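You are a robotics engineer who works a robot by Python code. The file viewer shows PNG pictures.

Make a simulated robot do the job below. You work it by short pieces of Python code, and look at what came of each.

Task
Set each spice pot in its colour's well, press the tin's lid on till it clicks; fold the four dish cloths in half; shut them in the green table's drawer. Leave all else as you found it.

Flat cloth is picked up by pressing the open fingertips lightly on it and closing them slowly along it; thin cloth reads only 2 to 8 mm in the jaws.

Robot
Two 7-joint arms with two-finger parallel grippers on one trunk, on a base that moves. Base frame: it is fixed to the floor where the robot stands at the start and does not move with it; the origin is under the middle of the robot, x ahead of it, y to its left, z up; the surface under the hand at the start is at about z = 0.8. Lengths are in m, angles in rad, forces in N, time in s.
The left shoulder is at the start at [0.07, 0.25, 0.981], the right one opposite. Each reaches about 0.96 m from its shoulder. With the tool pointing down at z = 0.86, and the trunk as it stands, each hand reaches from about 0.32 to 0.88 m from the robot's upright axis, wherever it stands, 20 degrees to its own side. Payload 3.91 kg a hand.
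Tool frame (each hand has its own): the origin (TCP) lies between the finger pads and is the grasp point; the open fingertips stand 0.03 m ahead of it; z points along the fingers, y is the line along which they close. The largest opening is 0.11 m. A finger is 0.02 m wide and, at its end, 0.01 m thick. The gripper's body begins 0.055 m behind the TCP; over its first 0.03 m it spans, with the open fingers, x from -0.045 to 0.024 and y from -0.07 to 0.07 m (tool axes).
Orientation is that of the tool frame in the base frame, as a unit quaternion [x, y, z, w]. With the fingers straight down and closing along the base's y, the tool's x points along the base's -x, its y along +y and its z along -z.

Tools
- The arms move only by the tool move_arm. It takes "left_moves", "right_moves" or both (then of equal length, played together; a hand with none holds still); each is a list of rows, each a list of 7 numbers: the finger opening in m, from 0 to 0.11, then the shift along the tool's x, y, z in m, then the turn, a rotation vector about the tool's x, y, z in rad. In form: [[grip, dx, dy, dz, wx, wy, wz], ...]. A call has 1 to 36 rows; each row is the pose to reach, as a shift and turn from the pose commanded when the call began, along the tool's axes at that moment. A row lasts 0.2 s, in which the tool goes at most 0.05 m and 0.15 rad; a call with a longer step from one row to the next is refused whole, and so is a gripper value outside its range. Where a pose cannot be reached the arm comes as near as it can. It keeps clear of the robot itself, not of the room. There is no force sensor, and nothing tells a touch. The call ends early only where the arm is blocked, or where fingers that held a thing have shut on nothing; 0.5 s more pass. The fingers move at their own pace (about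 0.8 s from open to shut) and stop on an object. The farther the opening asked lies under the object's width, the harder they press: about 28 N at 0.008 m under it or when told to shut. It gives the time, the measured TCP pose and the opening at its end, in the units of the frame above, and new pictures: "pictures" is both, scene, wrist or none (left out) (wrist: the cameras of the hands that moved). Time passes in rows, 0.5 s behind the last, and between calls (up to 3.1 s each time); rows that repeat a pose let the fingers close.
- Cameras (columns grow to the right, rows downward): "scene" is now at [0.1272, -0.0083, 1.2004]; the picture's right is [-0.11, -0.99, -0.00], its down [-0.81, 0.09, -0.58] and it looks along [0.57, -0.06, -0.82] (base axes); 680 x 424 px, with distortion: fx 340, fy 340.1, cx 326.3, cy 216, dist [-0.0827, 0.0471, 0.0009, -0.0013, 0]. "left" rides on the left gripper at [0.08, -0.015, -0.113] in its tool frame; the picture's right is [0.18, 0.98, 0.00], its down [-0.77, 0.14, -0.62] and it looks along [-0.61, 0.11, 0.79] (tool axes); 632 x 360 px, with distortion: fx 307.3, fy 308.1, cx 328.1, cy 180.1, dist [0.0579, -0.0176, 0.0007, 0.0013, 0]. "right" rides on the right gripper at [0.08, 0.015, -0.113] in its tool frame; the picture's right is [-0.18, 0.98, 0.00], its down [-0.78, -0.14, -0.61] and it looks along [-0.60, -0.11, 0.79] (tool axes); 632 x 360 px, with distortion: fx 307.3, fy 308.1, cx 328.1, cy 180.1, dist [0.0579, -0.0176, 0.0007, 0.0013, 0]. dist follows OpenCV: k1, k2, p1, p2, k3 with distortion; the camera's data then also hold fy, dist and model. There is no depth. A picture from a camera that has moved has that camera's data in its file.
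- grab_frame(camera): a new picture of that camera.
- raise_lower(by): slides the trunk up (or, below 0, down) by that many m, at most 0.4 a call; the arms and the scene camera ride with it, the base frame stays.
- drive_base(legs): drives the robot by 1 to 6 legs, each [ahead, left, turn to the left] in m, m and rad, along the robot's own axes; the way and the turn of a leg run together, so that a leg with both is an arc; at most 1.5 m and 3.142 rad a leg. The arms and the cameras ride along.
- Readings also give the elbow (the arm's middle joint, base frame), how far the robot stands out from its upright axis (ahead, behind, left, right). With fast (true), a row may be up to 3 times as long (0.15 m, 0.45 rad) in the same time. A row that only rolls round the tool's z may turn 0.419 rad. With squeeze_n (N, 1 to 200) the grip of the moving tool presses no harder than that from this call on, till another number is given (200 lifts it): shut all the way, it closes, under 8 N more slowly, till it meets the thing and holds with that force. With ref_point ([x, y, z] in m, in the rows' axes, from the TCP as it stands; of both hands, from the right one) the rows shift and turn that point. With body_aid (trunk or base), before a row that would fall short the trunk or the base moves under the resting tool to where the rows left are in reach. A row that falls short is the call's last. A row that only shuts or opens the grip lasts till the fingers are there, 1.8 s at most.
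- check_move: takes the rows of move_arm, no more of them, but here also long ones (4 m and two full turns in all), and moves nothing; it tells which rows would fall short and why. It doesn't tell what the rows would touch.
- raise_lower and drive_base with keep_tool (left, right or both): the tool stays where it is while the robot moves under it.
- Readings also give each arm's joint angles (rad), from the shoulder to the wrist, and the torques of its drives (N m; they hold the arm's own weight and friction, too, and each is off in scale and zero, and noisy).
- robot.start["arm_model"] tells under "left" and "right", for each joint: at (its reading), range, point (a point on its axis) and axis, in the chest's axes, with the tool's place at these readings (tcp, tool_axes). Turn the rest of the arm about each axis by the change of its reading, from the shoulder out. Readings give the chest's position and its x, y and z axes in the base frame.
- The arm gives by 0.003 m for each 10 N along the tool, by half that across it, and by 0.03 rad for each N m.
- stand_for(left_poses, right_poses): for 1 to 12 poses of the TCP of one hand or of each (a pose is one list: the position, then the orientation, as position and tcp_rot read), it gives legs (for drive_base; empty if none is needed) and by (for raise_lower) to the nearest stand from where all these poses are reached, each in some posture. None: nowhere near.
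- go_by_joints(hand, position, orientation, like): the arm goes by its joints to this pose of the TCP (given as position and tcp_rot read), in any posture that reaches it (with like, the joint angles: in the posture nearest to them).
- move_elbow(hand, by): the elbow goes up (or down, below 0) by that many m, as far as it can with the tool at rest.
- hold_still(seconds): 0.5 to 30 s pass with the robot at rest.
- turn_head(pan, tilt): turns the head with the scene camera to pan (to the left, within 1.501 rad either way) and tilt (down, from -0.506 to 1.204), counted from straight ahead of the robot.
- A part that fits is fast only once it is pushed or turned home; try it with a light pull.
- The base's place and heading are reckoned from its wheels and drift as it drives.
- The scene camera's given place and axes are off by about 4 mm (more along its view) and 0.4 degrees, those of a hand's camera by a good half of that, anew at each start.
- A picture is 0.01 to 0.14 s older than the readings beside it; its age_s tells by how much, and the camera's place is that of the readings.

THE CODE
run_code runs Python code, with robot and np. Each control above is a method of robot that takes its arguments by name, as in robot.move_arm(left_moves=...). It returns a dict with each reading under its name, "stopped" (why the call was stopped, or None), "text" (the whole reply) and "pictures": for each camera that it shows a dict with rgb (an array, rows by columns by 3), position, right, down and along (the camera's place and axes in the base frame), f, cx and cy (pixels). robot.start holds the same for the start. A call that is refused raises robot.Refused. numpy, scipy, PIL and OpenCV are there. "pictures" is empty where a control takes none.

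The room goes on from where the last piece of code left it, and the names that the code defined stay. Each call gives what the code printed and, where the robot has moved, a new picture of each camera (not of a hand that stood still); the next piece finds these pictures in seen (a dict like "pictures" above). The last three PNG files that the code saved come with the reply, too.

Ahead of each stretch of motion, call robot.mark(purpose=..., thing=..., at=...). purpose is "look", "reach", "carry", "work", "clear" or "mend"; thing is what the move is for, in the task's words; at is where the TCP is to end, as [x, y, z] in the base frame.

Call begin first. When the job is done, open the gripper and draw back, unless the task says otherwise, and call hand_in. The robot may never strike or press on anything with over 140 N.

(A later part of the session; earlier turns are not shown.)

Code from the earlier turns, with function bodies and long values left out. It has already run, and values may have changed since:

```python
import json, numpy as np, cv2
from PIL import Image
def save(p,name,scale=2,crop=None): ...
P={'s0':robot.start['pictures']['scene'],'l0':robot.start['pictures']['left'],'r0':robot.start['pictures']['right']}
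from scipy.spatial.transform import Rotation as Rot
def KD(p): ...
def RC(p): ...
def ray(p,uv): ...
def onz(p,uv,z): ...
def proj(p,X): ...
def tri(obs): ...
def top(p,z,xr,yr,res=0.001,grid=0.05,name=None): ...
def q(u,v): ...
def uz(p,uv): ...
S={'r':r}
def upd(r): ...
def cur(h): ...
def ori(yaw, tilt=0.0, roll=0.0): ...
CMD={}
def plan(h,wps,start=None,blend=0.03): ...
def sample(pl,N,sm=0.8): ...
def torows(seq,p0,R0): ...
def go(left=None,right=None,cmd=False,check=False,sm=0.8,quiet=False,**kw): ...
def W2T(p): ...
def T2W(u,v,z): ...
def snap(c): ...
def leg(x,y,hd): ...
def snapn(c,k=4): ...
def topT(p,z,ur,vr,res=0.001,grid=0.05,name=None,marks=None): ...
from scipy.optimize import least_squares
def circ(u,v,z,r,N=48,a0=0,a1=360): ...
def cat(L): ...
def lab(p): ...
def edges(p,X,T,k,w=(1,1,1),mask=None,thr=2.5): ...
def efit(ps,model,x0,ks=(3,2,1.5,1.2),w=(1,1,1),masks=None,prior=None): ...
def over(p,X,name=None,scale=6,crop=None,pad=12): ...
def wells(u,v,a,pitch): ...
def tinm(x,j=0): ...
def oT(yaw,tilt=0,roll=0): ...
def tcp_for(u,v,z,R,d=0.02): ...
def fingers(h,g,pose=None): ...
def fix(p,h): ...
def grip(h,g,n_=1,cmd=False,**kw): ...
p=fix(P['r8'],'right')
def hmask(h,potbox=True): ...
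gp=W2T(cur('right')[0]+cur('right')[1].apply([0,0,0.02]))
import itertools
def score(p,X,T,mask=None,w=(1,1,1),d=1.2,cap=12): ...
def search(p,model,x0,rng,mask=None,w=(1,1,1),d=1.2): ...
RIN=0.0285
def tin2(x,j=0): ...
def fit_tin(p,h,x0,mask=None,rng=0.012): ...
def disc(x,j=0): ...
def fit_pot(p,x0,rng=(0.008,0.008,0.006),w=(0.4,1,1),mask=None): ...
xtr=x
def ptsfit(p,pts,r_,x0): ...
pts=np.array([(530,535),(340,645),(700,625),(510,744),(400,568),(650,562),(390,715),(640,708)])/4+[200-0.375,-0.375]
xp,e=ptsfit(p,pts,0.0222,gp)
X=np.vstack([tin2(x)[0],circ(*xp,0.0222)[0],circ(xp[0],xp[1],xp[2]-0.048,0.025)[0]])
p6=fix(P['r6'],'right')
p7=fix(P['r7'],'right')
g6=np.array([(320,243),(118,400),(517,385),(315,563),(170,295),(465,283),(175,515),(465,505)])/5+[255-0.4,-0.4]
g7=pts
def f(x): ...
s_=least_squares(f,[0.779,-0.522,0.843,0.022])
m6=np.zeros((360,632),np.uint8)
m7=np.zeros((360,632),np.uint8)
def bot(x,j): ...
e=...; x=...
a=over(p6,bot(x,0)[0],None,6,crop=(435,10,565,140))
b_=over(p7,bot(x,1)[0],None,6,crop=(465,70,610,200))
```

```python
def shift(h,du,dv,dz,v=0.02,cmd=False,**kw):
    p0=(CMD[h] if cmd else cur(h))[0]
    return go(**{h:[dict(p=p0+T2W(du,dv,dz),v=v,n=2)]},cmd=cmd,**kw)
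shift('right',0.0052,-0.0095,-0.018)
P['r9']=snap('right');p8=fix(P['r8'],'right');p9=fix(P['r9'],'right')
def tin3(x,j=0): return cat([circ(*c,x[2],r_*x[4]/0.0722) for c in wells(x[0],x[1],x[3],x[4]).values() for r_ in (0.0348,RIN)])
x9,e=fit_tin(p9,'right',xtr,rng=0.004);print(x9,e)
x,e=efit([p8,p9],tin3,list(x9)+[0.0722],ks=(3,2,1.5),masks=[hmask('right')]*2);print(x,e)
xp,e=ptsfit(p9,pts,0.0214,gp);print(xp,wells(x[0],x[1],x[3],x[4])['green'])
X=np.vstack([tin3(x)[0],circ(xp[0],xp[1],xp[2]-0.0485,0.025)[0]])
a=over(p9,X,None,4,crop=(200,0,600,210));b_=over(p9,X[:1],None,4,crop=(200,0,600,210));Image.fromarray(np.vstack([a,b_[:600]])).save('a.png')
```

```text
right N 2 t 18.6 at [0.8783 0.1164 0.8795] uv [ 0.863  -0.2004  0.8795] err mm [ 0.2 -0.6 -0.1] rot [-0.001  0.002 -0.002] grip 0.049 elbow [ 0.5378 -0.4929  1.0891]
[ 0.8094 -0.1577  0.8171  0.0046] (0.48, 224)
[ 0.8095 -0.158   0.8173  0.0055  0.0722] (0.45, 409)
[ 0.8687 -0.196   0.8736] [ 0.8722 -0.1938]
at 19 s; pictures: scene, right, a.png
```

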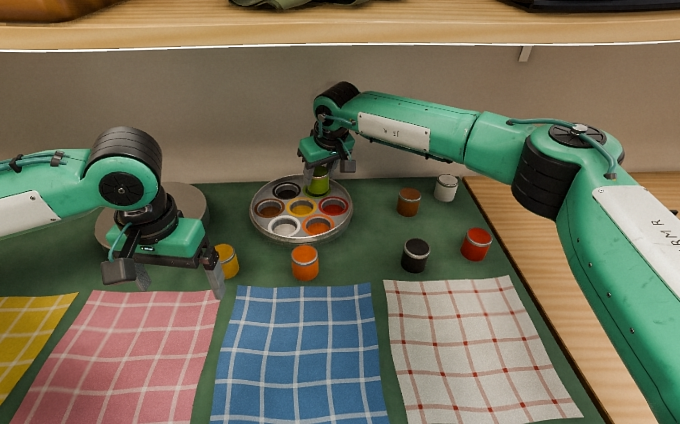

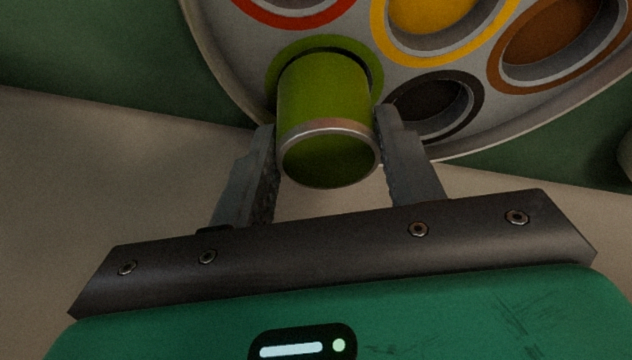

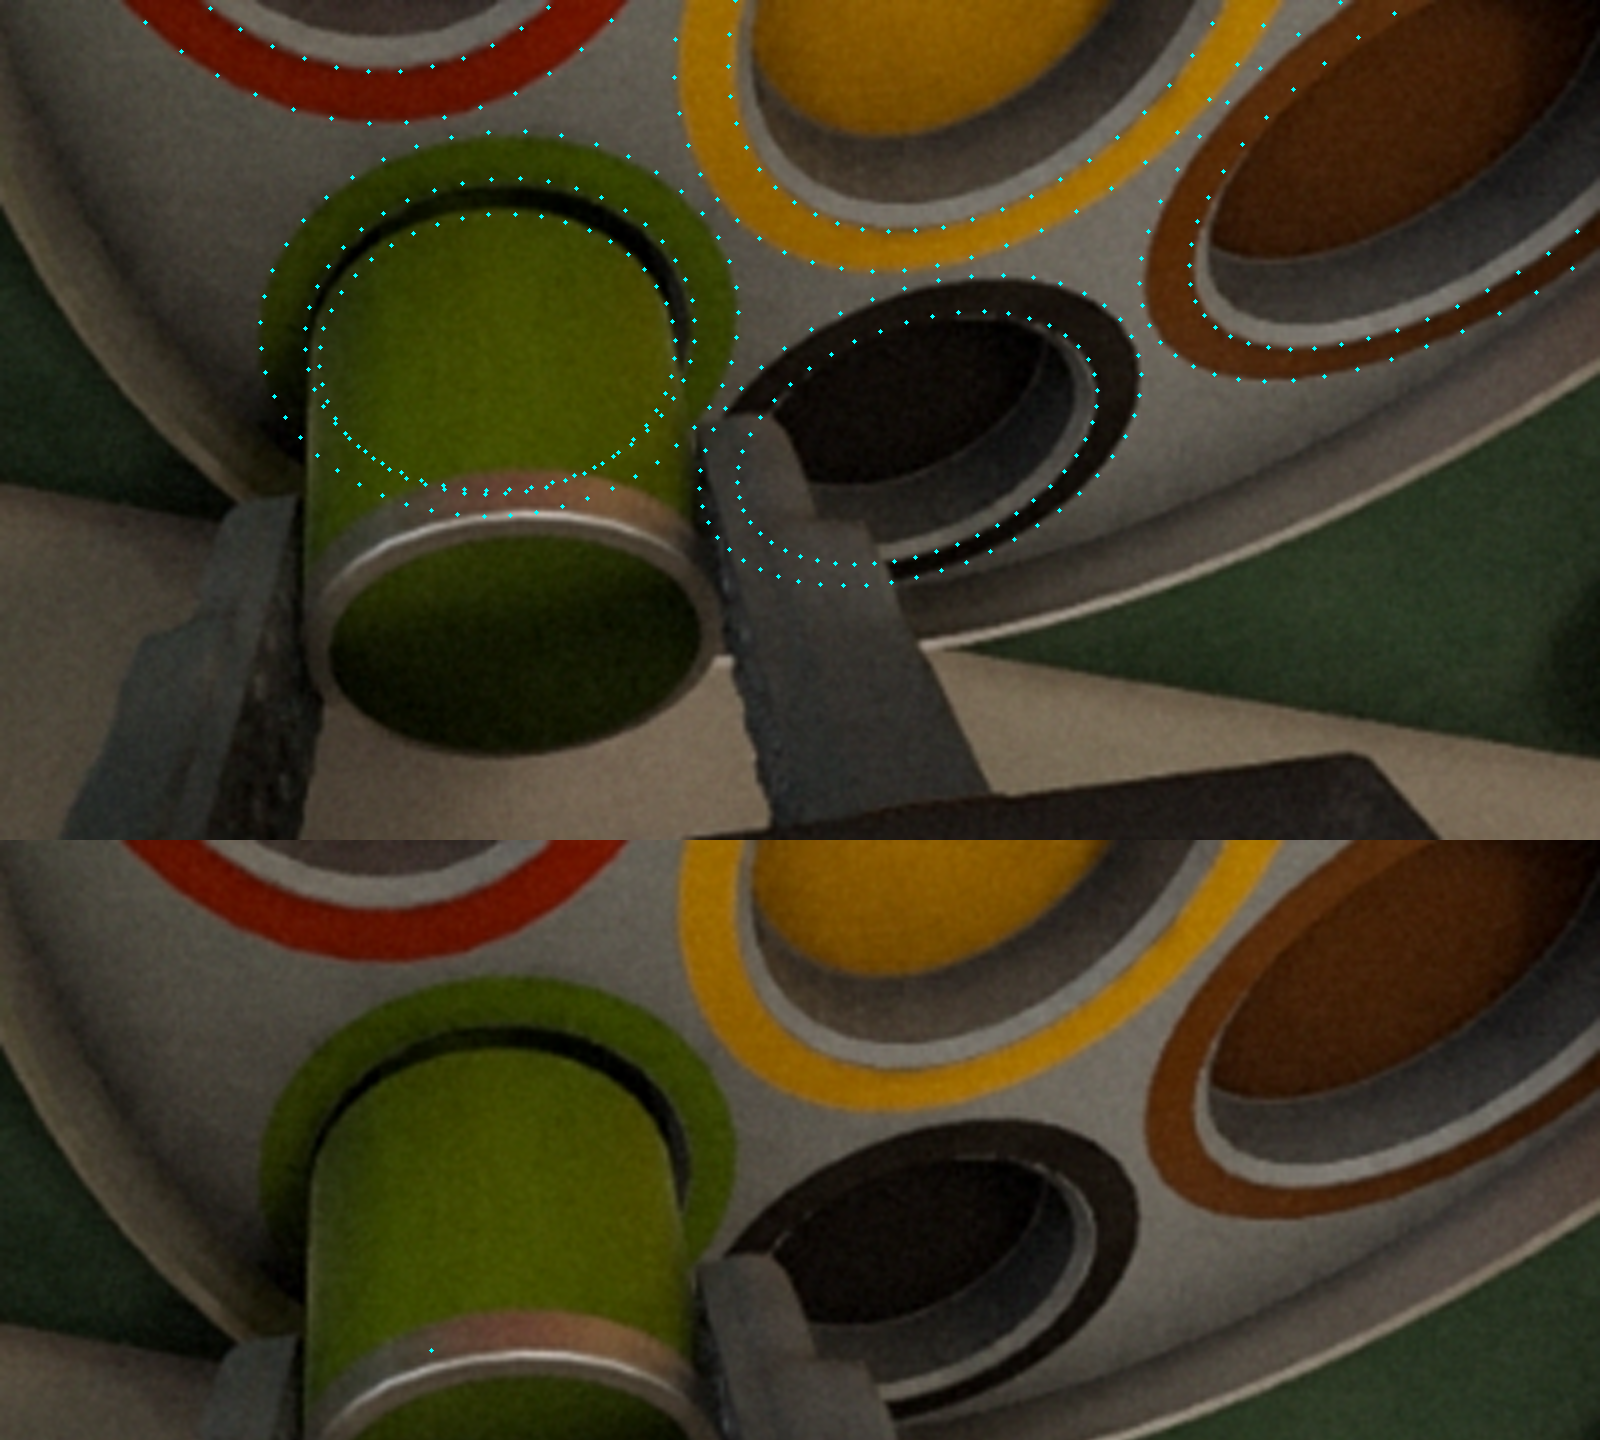

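```python
p0=cur('right')[0]
tq0=np.array(S['r']['right_joint torques'])
go(right=[dict(p=p0+T2W(0.0014,0.0016,-0.003),n=1),dict(p=p0+T2W(0.0014,0.0016,-0.024),v=0.008)],sm=0.3)
print(np.array(S['r']['right_joint torques'])-tq0)
p=fix(snap('right'),'right');x,e=fit_tin(p,'right',xtr,rng=0.004);print(x,e)
save(p,'a.png',4,(200,0,600,210))
```

```text
right N 4 t 19.8 at [0.8804 0.1201 0.8621] uv [ 0.8663 -0.1977  0.8621] err mm [1.4 1.7 6.6] rot [ 0.011 -0.006  0.001] grip 0.0493 elbow [ 0.5386 -0.4902  1.0789]
[-11.05   0.    -3.77   1.56   0.62   1.19  -0.08]
[ 0.8093 -0.1578  0.8176  0.0069] (0.48, 213)
at 20 s; pictures: scene, right, a.png
```

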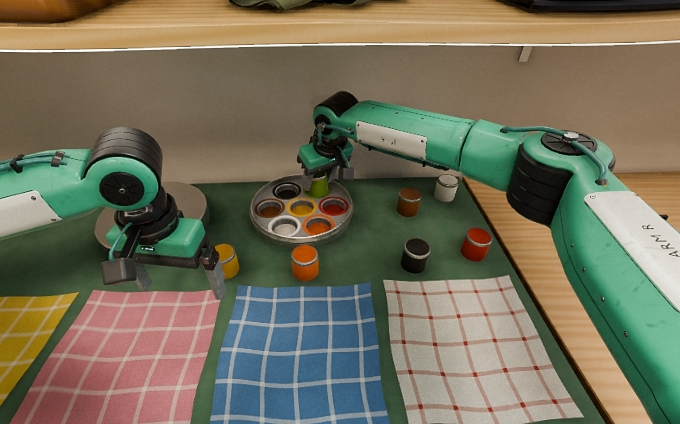

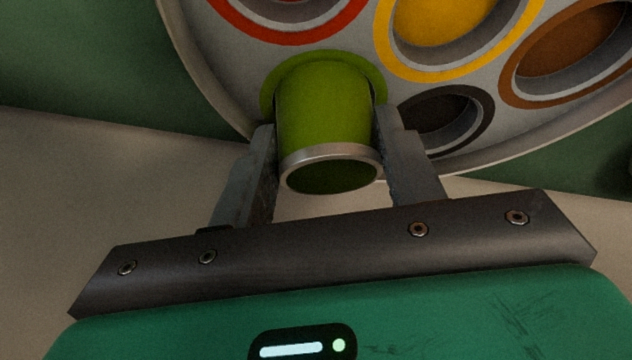

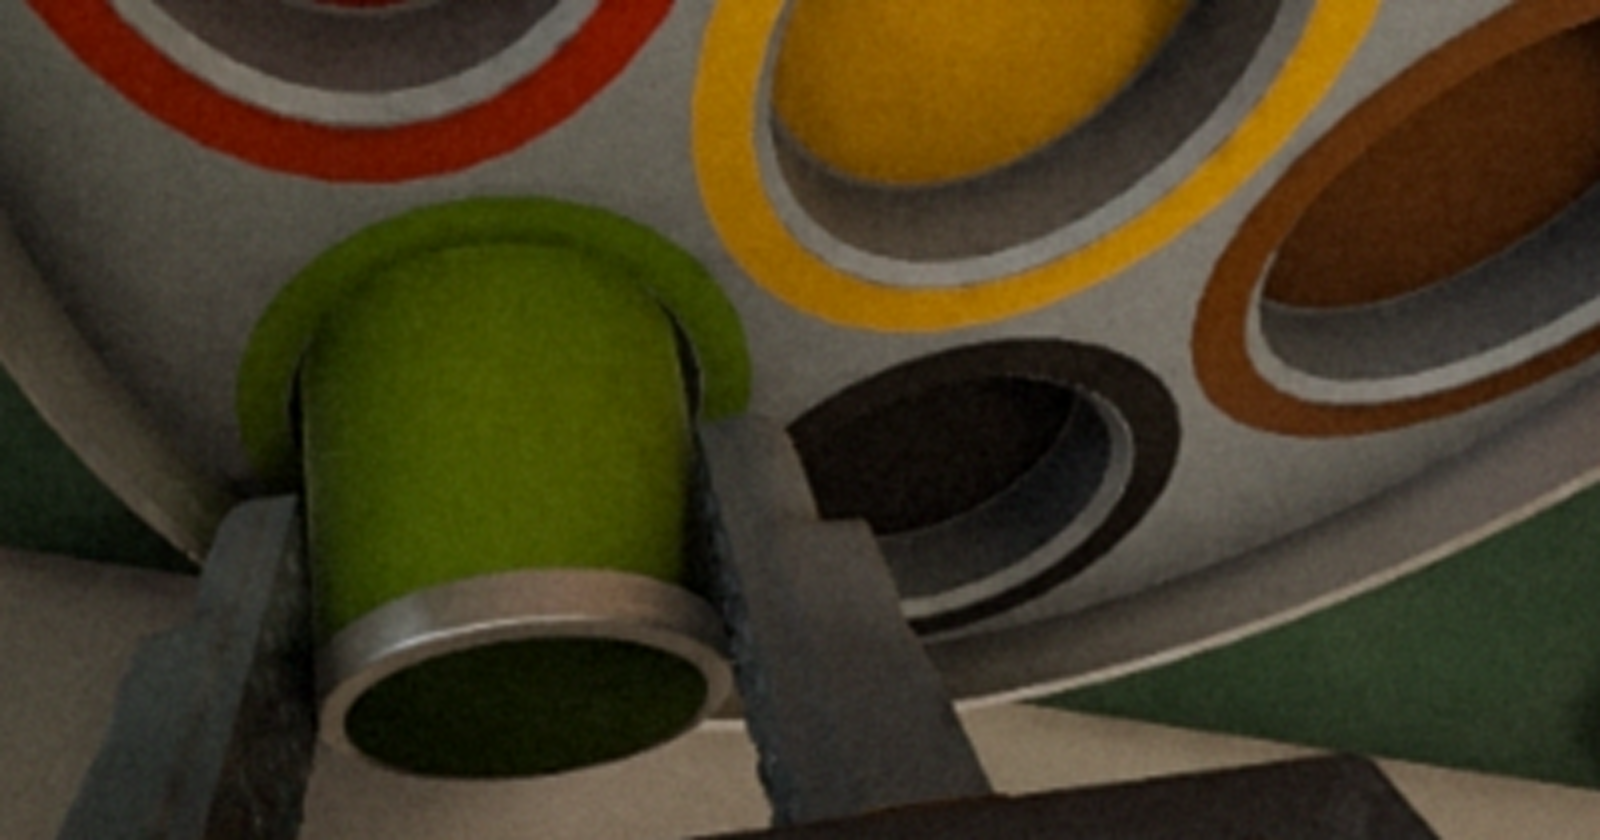

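```python
robot.mark(purpose='mend',thing='green spice pot',at=list(cur('right')[0]))
P['r10']=snap('right')
go(right=[dict(p=CMD['right'][0]+T2W(0,0,0.018),v=0.01)],cmd=True)
P['r11']=snap('right');p=fix(P['r11'],'right')
save(p,'a.png',7,(240,10,420,210))
save(P['r9'],'b.png',7,(240,10,420,210))
```

```text
right N 2 t 20.6 at [0.8781 0.1182 0.8741] uv [ 0.8635 -0.1987  0.8741] err mm [-0.9 -0.2  0.6] rot [-0.    -0.     0.002] grip 0.049 elbow [ 0.5386 -0.4911  1.086 ]
at 21 s; pictures: scene, right, a.png, b.png
```

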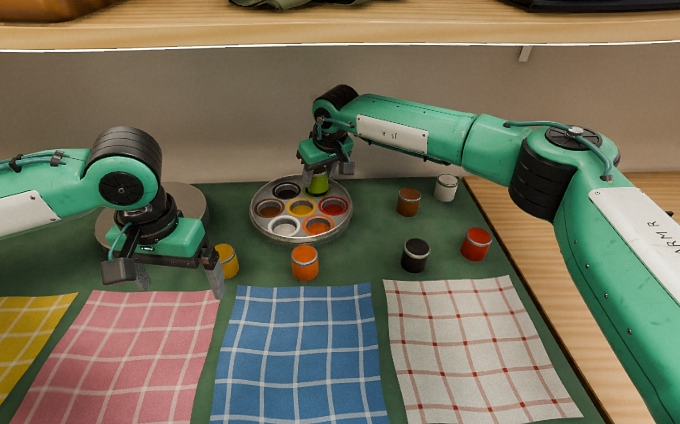

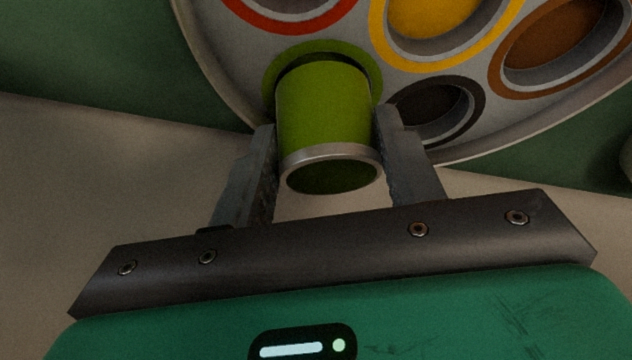

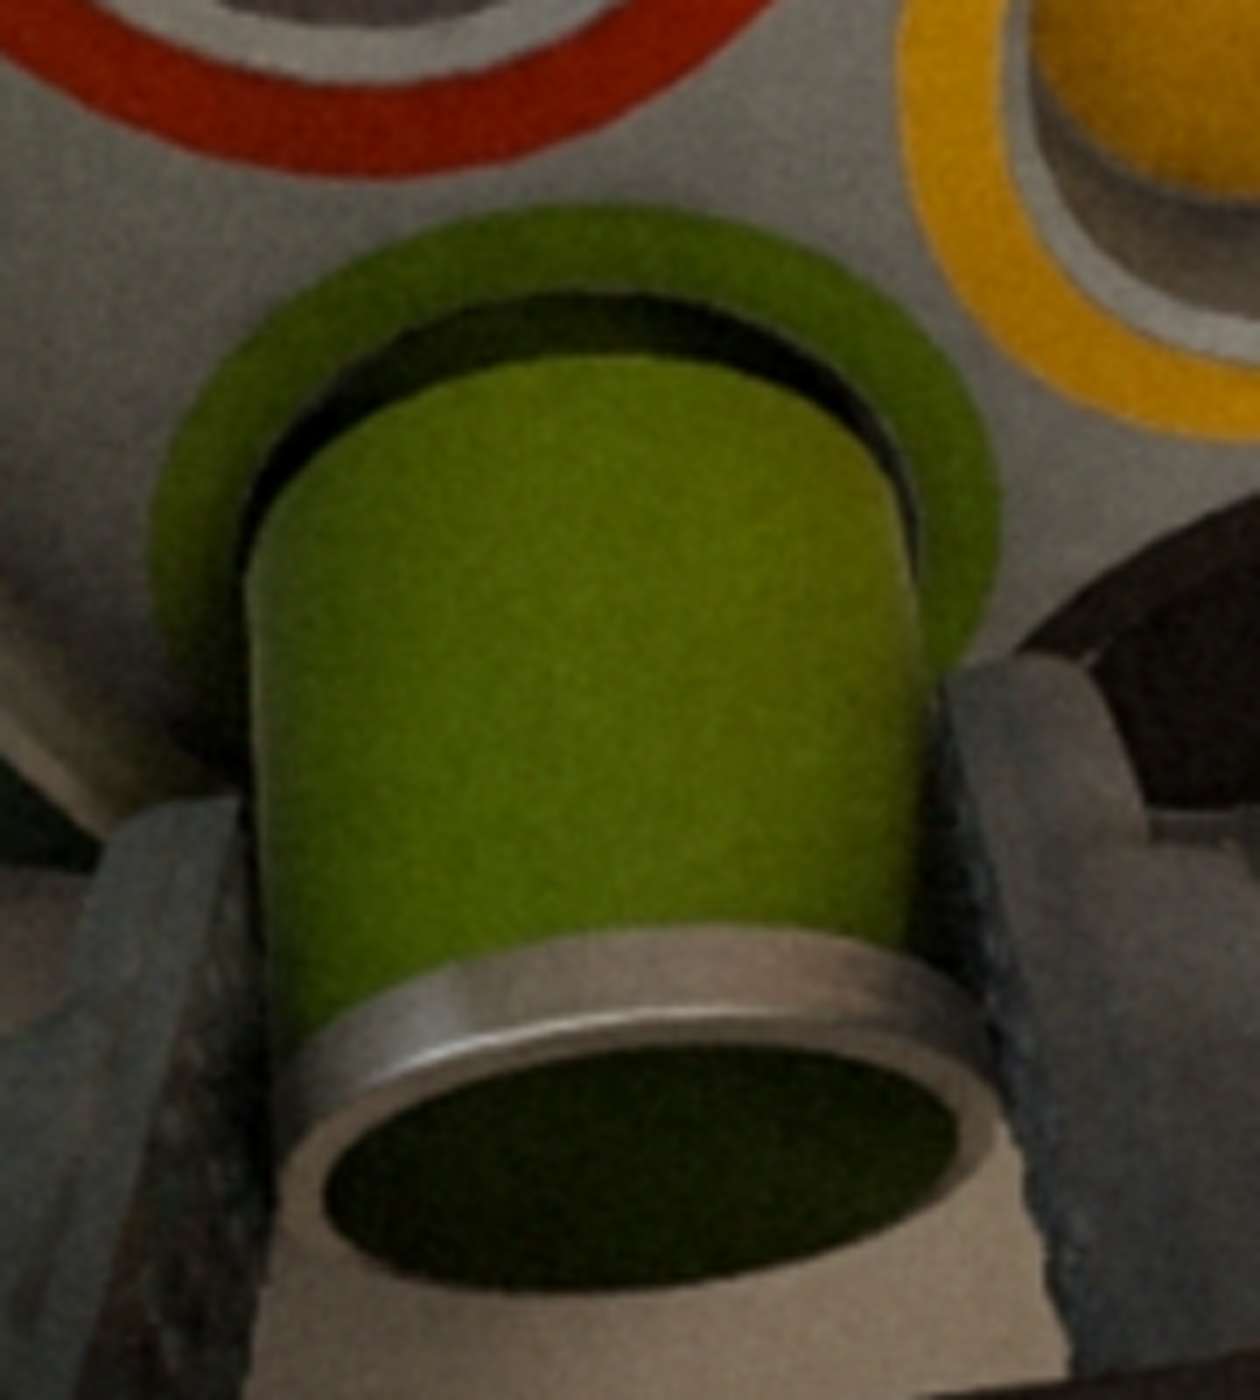

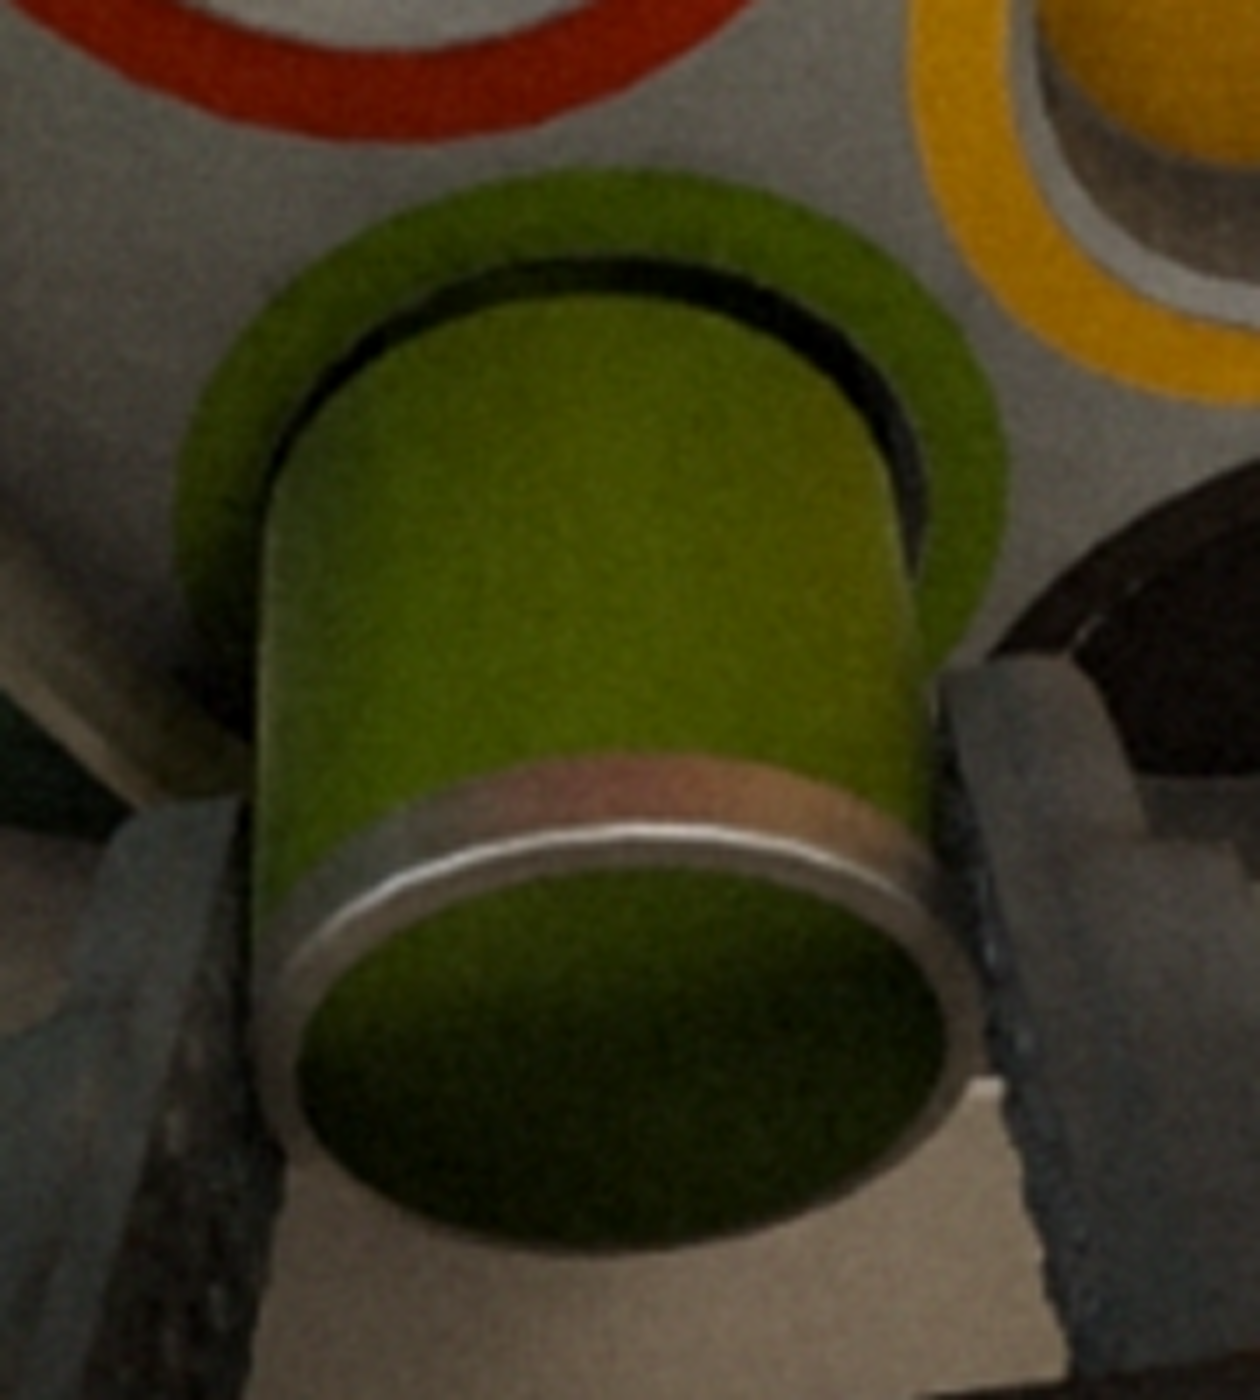

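```python
def circ3(C,a,r_,cam=None,half=None,N=48):
    e1=(np.array(cam)-C) if cam is not None else np.array([1.,0,0]);e1=e1-(e1@a)*a;e1/=np.linalg.norm(e1);e2=np.cross(a,e1)
    an=np.radians(np.linspace(-half,half,N)) if half else np.linspace(0,2*np.pi,N,endpoint=False)
    return C+r_*(np.cos(an)[:,None]*e1+np.sin(an)[:,None]*e2),(-np.sin(an)[:,None]*e1+np.cos(an)[:,None]*e2)
PG=[0.0485,0.0214,0.006,0.025]
def potm(x,cam,g=None):
    g=PG if g is None else g
    B=T2W(*x[:3]);a=T2W(x[3],x[4],1);a/=np.linalg.norm(a)
    return cat([circ3(B+a*g[0],a,g[1],N=60),circ3(B,a,g[3],cam,70,36),circ3(B+a*(g[0]-g[2]),a,g[3],cam,60,24)])
def c7(L): return np.array(L,float)/7+[240-3/7,10-3/7]
def resid(p,x,sets,g=None):
    g=PG if g is None else g
    B=T2W(*x[:3]);a=T2W(x[3],x[4],1);a/=np.linalg.norm(a);o=[]
    for pts_,hh,rr in zip(sets,(g[0],0,g[0]-g[2]),(g[1],g[3],g[3])):
        U=proj(p,circ3(B+a*hh,a,rr,N=1500)[0])
        for q_ in pts_:
            d=np.linalg.norm(U-q_,axis=1);i=d.argmin();tv=U[(i+1)%1500]-U[i-1];tv/=np.linalg.norm(tv);e=q_-U[i];o.append(e[0]*tv[1]-e[1]*tv[0])
    return np.array(o)
s9=[c7([(650,867),(298,1085),(946,1040),(590,1248),(400,935),(860,917),(400,1203),(800,1198)]),c7([(600,294),(400,355),(300,450),(800,358),(875,455)]),c7([(640,752),(420,800),(320,870),(850,795)])]
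s11=[c7([(710,1044),(325,1195),(960,1135),(560,1291),(480,1083),(880,1068),(400,1267),(800,1250)]),c7([(620,352),(400,398),(280,495),(800,397),(880,480)]),c7([(720,925),(480,962),(330,1022),(900,955)])]
p9=fix(P['r9'],'right');p11=fix(P['r11'],'right')
s_=least_squares(lambda y:resid(p9,[y[0],y[1],y[2],0,0],s9,[y[3],y[4],y[5],0.025]),[0.868,-0.196,0.825,0.0485,0.0214,0.006],x_scale=0.001,diff_step=1e-5);print('upright',s_.x,np.round(s_.fun,1));PG=list(s_.x[3:])+[0.025]
s_=least_squares(lambda y:resid(p9,y,s9),[0.868,-0.196,0.825,0.001,0.001],x_scale=0.001);print('r9',s_.x)
s_=least_squares(lambda y:resid(p11,y,s11),[0.865,-0.196,0.825,0.2,0.1],x_scale=0.001);print('r11',s_.x,np.round(s_.fun,1));xp=s_.x
RIN=0.0279
def tin4(x,j=0): return cat([circ(*c,x[2],r_) for c in wells(x[0],x[1],x[3],0.0722).values() for r_ in (x[4],x[5])])
for pp in (p9,p11):
    x,e=efit([pp],tin4,list(xtr)+[0.0345,0.028],ks=(3,2,1.5),masks=[hmask('right')]);print(x,e,wells(x[0],x[1],x[3],0.0722)['green'])
over(p11,np.vstack([tin4(x)[0],potm(xp,p11['position'])[0]]),'a.png',5,crop=(220,0,520,210))
```

```text
upright [ 0.87   -0.196   0.8225  0.051   0.0223  0.0069] [-0.1 -0.5 -0.1 -0.4  0.3  0.1  0.1  0.8 -0.3  0.6 -0.2 -0.2  0.  -0.1
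 -0.   0.3 -0.1]
r9 [ 0.8699 -0.196   0.8225  0.0008  0.0007]
r11 [ 0.8671 -0.1965  0.823   0.1662  0.1043] [-0.3  0.  -0.3 -0.3  0.1  0.2  0.   0.4  0.1  0.1 -0.1  0.  -0.1 -0.1
  0.6 -0.7 -0.1]
[ 0.8093 -0.1581  0.818   0.0053  0.0344  0.0279] (0.25, 234) [ 0.872  -0.1939]
[ 0.8093 -0.158   0.8178  0.0055  0.0344  0.0279] (0.26, 227) [ 0.8721 -0.1938]
at 21 s; pictures: a.png
```

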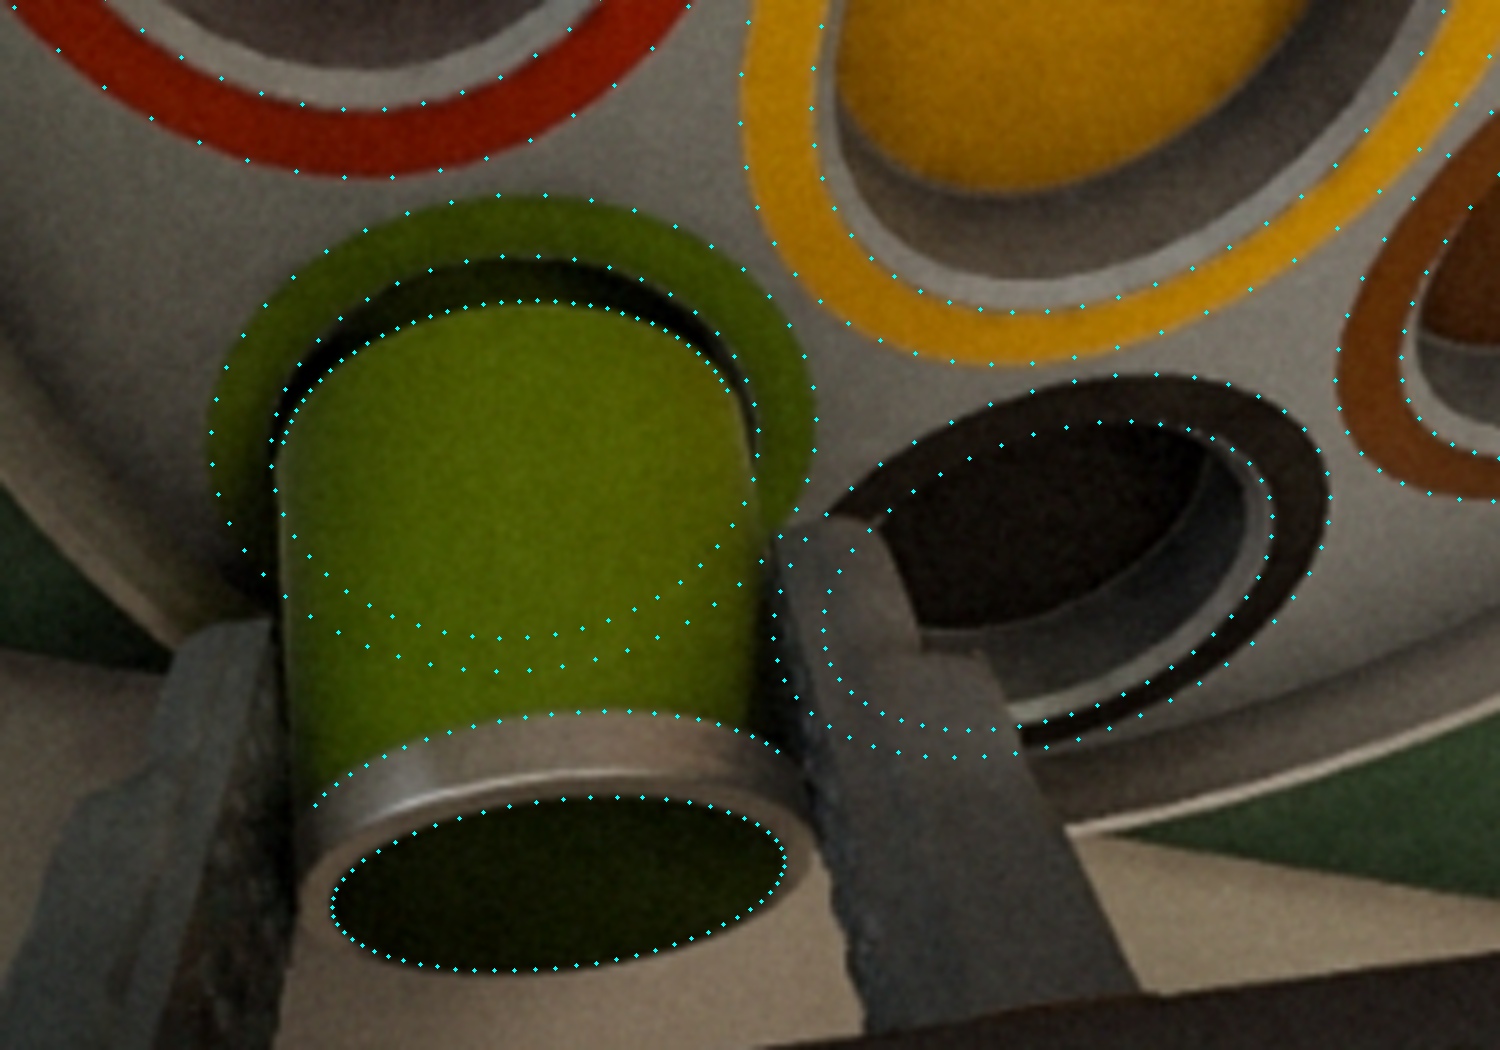

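```python
p10=fix(P['r10'],'right')
x10,e=efit([p10],tin4,list(xtr)+[0.0345,0.028],ks=(3,2,1.5),masks=[hmask('right')]);print(x10,e)
B=T2W(*xp[:3]);a=T2W(xp[3],xp[4],1);a/=np.linalg.norm(a)
toC=lambda p,X:(X-p['position'])@RC(p).T
frC=lambda p,X:X@RC(p)+p['position']
ring=circ3(B,a,0.025,p11['position'],180,181)[0]
w_=wells(x10[0],x10[1],x10[3],0.0722)['green']
for sc in (1,0.99,0.98,0.97,0.96):
    Rg=W2T(frC(p10,toC(p11,ring)*sc))
    rr=np.linalg.norm(Rg[:,:2]-w_,axis=1)
    print(sc,'r',0.025*sc,[(int(an),round((Rg[90+an//2,2]-x10[2])*1000,1),round(rr[90+an//2]*1000,1)) for an in (-90,-60,-30,0,30,60,90,180)])
# well wall radius and depth from the black and brown wells
def wall(x,j):
    W_=wells(x10[0],x10[1],x10[3],0.0722);return cat([circ(*W_[k],x10[2]-x[0],x[1],30,a0,a0+140) for k,a0 in (('yellow',-20),('brown',-20),('red',-100))])
for d0,r0 in ((0.002,0.026),(0.003,0.0262)):
    print('chamfer end',efit([p10],wall,[d0,r0],ks=(3,2,1.5),masks=[hmask('right')]))
xw,e=efit([p10],wall,[0.016,0.026],ks=(8,4,2,1.5),masks=[hmask('right')]);print('floor',xw,e)
over(p10,np.vstack([wall(xw,0)[0],wall([0.0025,0.026],0)[0],frC(p10,toC(p11,ring))]),'a.png',4,crop=(200,0,600,210))
```

```text
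[ 0.8095 -0.1578  0.8179  0.0063  0.0344  0.0279] (0.26, 222)
1 r 0.025 [(-90, np.float64(-7.4), np.float64(24.2)), (-60, np.float64(-5.1), np.float64(25.4)), (-30, np.float64(-3.2), np.float64(26.4)), (0, np.float64(-2.3), np.float64(26.9)), (30, np.float64(-2.6), np.float64(27.1)), (60, np.float64(-4.1), np.float64(26.8)), (90, np.float64(-6.2), np.float64(26.0)), (180, np.float64(-11.3), np.float64(22.3))]
0.99 r 0.02475 [(-90, np.float64(-6.1), np.float64(24.2)), (-60, np.float64(-3.8), np.float64(25.9)), (-30, np.float64(-2.0), np.float64(27.2)), (0, np.float64(-1.1), np.float64(27.9)), (30, np.float64(-1.4), np.float64(27.9)), (60, np.float64(-2.8), np.float64(27.2)), (90, np.float64(-4.9), np.float64(25.8)), (180, np.float64(-10.0), np.float64(20.8))]
0.98 r 0.0245 [(-90, np.float64(-4.8), np.float64(24.2)), (-60, np.float64(-2.5), np.float64(26.5)), (-30, np.float64(-0.7), np.float64(28.1)), (0, np.float64(0.2), np.float64(28.8)), (30, np.float64(-0.1), np.float64(28.7)), (60, np.float64(-1.5), np.float64(27.6)), (90, np.float64(-3.6), np.float64(25.7)), (180, np.float64(-8.6), np.float64(19.4))]
0.97 r 0.02425 [(-90, np.float64(-3.5), np.float64(24.2)), (-60, np.float64(-1.2), np.float64(27.0)), (-30, np.float64(0.6), np.float64(28.9)), (0, np.float64(1.5), np.float64(29.8)), (30, np.float64(1.2), np.float64(29.5)), (60, np.float64(-0.2), np.float64(28.1)), (90, np.float64(-2.3), np.float64(25.7)), (180, np.float64(-7.3), np.float64(17.9))]
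0.96 r 0.024 [(-90, np.float64(-2.2), np.float64(24.3)), (-60, np.float64(0.1), np.float64(27.6)), (-30, np.float64(1.8), np.float64(29.8)), (0, np.float64(2.7), np.float64(30.7)), (30, np.float64(2.4), np.float64(30.3)), (60, np.float64(1.0), np.float64(28.6)), (90, np.float64(-1.1), np.float64(25.7)), (180, np.float64(-5.9), np.float64(16.5))]
chamfer end (array([0.0025, 0.0259]), (0.25, 72))
chamfer end (array([0.0025, 0.0259]), (0.25, 72))
floor [0.0165 0.0249] (0.25, 53)
at 21 s; pictures: a.png
```

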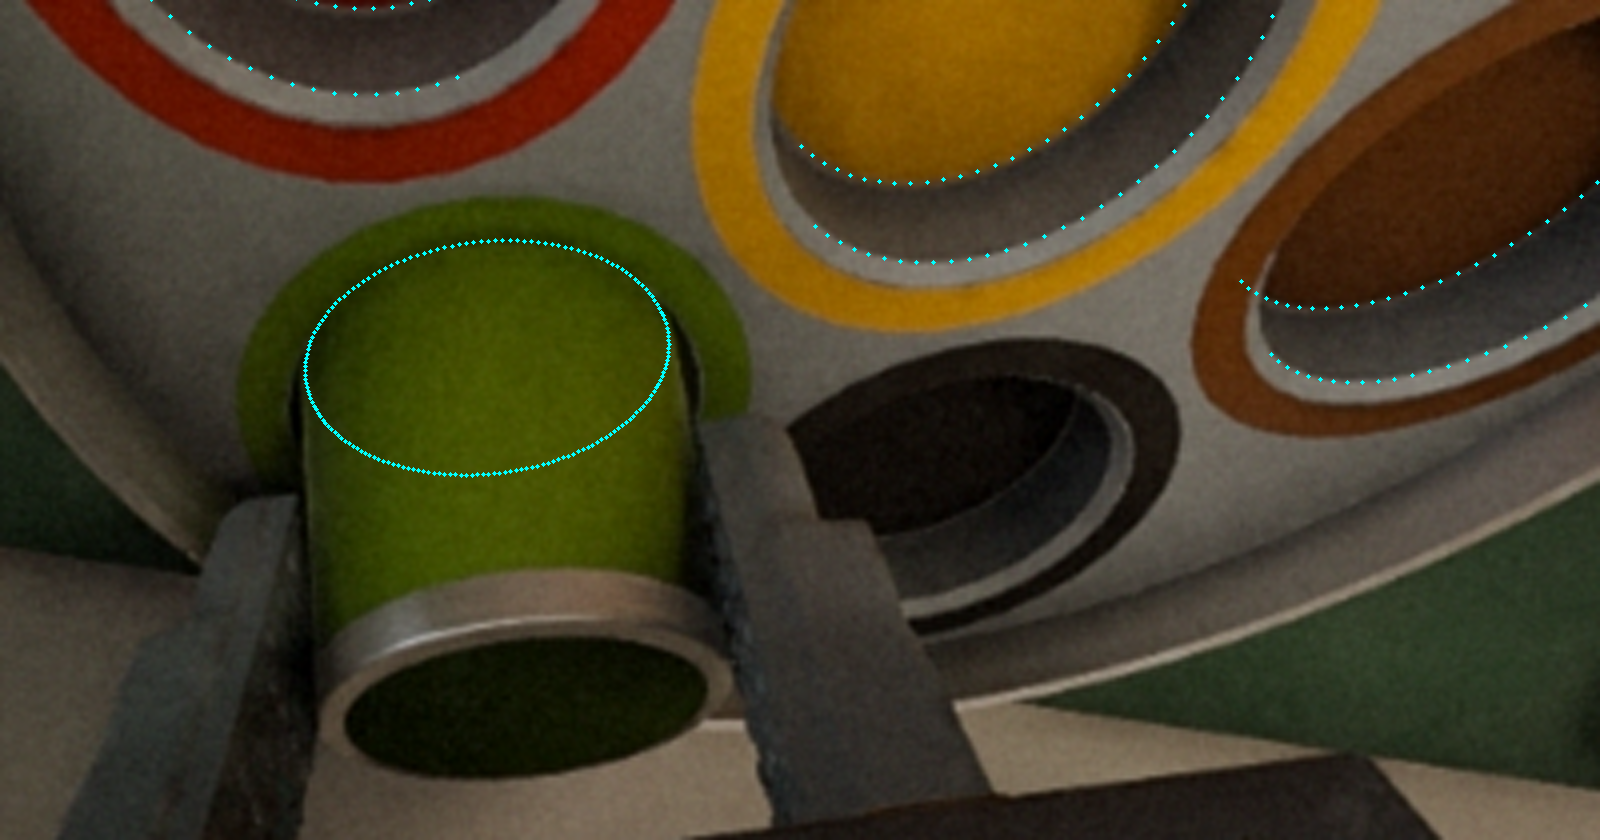

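```python
PG=[g_*0.97 for g_ in PG];print(PG)
def tin2(x,j=0): return cat([circ(*c,x[2],r_) for c in wells(x[0],x[1],x[3],0.0722).values() for r_ in (0.0344,0.0279)])
s_=least_squares(lambda y:resid(p11,y,s11),xp,x_scale=0.001);xp=s_.x;print(xp)
def pot_in_tool(h,xp):
    p0,R0=cur(h);a=T2W(xp[3],xp[4],1);a/=np.linalg.norm(a)
    return R0.inv().apply(T2W(*xp[:3])-p0),R0.inv().apply(a)
def pose_for(h,hold,u,v,z,R=None,upright=True):
    R0=cur(h)[1] if R is None else R
    if upright:
        a=R0.apply(hold[1]);ax=np.cross(a,[0,0,1.]);R0=Rot.from_rotvec(ax/(np.linalg.norm(ax)+1e-12)*np.arcsin(np.linalg.norm(ax)))*R0
    return T2W(u,v,z)-R0.apply(hold[0]),R0
hold=pot_in_tool('right',xp);print(hold)
xtr,e=fit_tin(p11,'right',xtr,rng=0.002);w=wells(xtr[0],xtr[1],xtr[3],0.0722)['green'];print(xtr,w)
pp,RR=pose_for('right',hold,*w,xtr[2]+0.005)
print('finger corner over foot',(pp+RR.apply([0.01,0,0.03]))[2]-(xtr[2]+0.005),(pp+RR.apply([-0.01,0,0.03]))[2]-(xtr[2]+0.005))
go(right=[dict(p=pp,R=RR,w=0.07,v=0.01)])
def fit_held(p,h,hold,w=(0.5,1,1),ks=(3,2,1.5,1.2)):
    p0,R0=cur(h);B=W2T(p0+R0.apply(hold[0]));a=W2T(R0.apply(hold[1]));x0=np.r_[B,a[:2]/a[2]]
    return efit([p],lambda x,j:potm(x,p['position']),x0,ks=ks,w=w,prior=[0.01,0.01,0.003,0.1,0.1])
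p=fix(snap('right'),'right');xtr,e=fit_tin(p,'right',xtr,rng=0.004);w=wells(xtr[0],xtr[1],xtr[3],0.0722)['green'];print(xtr,e,w)
xp,e=fit_held(p,'right',hold,ks=(1.5,1.2));print(xp,e)
p0,R0=cur('right');print('pred',W2T(p0+R0.apply(hold[0])),W2T(R0.apply(hold[1])))
over(p,np.vstack([tin2(xtr)[0],potm(xp,p['position'])[0]]),'a.png',5,crop=(220,0,520,210))
```

```text
[np.float64(0.04947096690013466), np.float64(0.021643953384628045), np.float64(0.006657829078989597), 0.02425]
[ 0.8638 -0.1979  0.8269  0.1662  0.1043]
(array([0.0156, 0.0004, 0.0445]), array([-0.5192,  0.0085, -0.8546]))
[ 0.8094 -0.158   0.8178  0.0057] [ 0.8721 -0.1937]
finger corner over foot 0.015305360232694687 0.02569002616477667
right N 3 t 21.6 at [0.8798 0.1178 0.8687] uv [ 0.8649 -0.1996  0.8687] err mm [ 0.9  0.  -0.2] rot [-0.005 -0.    -0.002] grip 0.049 elbow [ 0.5309 -0.5256  1.078 ]
[ 0.8092 -0.1579  0.8171  0.0076] (0.25, 236) [ 0.872  -0.1935]
[ 0.8731 -0.1942  0.8235 -0.0094 -0.0059] (0.18, 121)
pred [ 0.8729 -0.1943  0.8225] [0.0015 0.0047 1.    ]
at 22 s; pictures: scene, right, a.png
```

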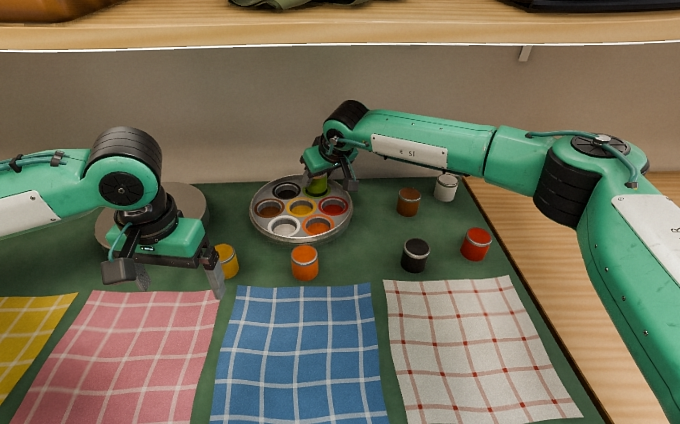

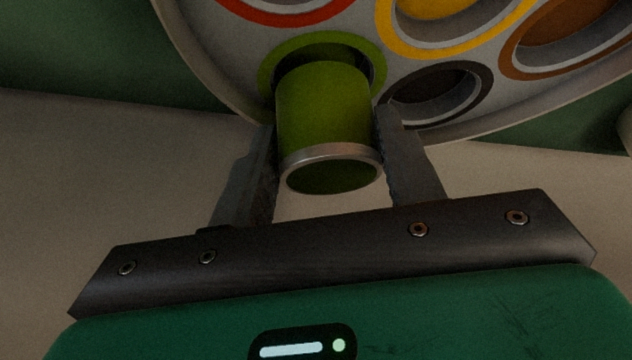

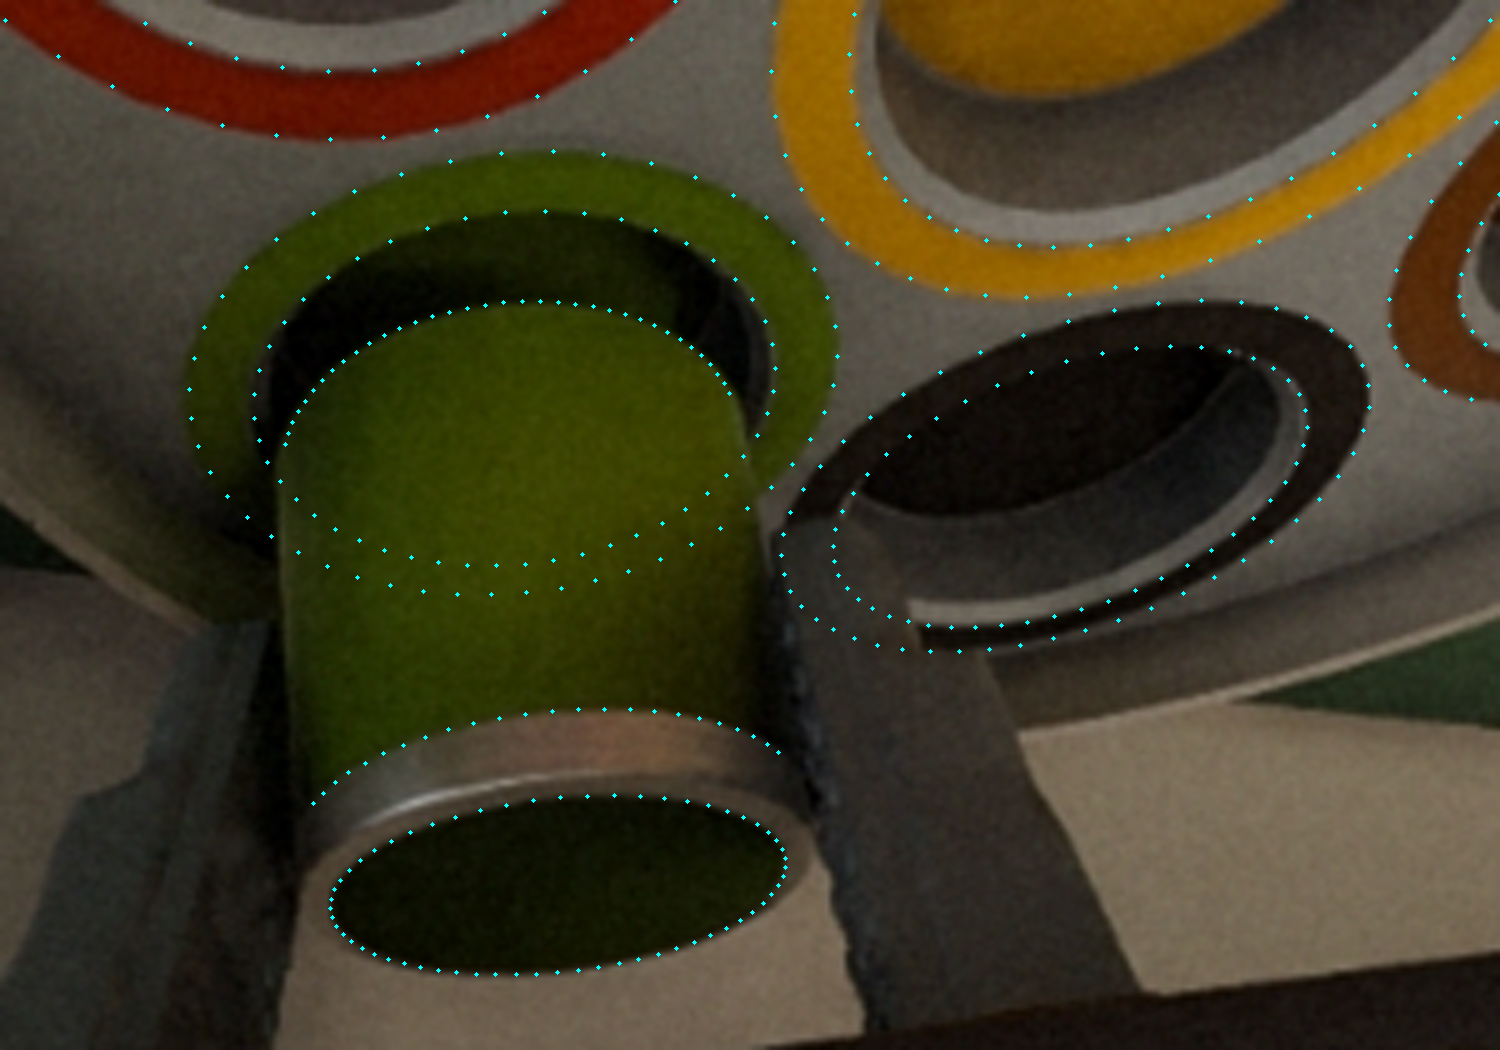

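```python
robot.mark(purpose='carry',thing='green spice pot',at=list(cur('right')[0]+[0,0,-0.018]))
p0=cur('right')[0];tq0=np.array(S['r']['right_joint torques'])
go(right=[dict(p=p0+T2W(-0.0009,0.0006,-0.003),n=1),dict(p=p0+T2W(-0.0009,0.0006,-0.018),v=0.008)],sm=0.3)
print(np.array(S['r']['right_joint torques'])-tq0)
save(snap('right'),'a.png',4,(200,0,600,210))
```

```text
right N 3 t 22.6 at [0.8792 0.1182 0.8507] uv [ 0.8645 -0.1991  0.8507] err mm [0.5 0.2 0. ] rot [ 0.001  0.003 -0.001] grip 0.049 elbow [ 0.5316 -0.5238  1.0692]
[-1.14  0.32  0.07  0.55 -0.07 -0.11 -0.07]
at 23 s; pictures: scene, right, a.png
```

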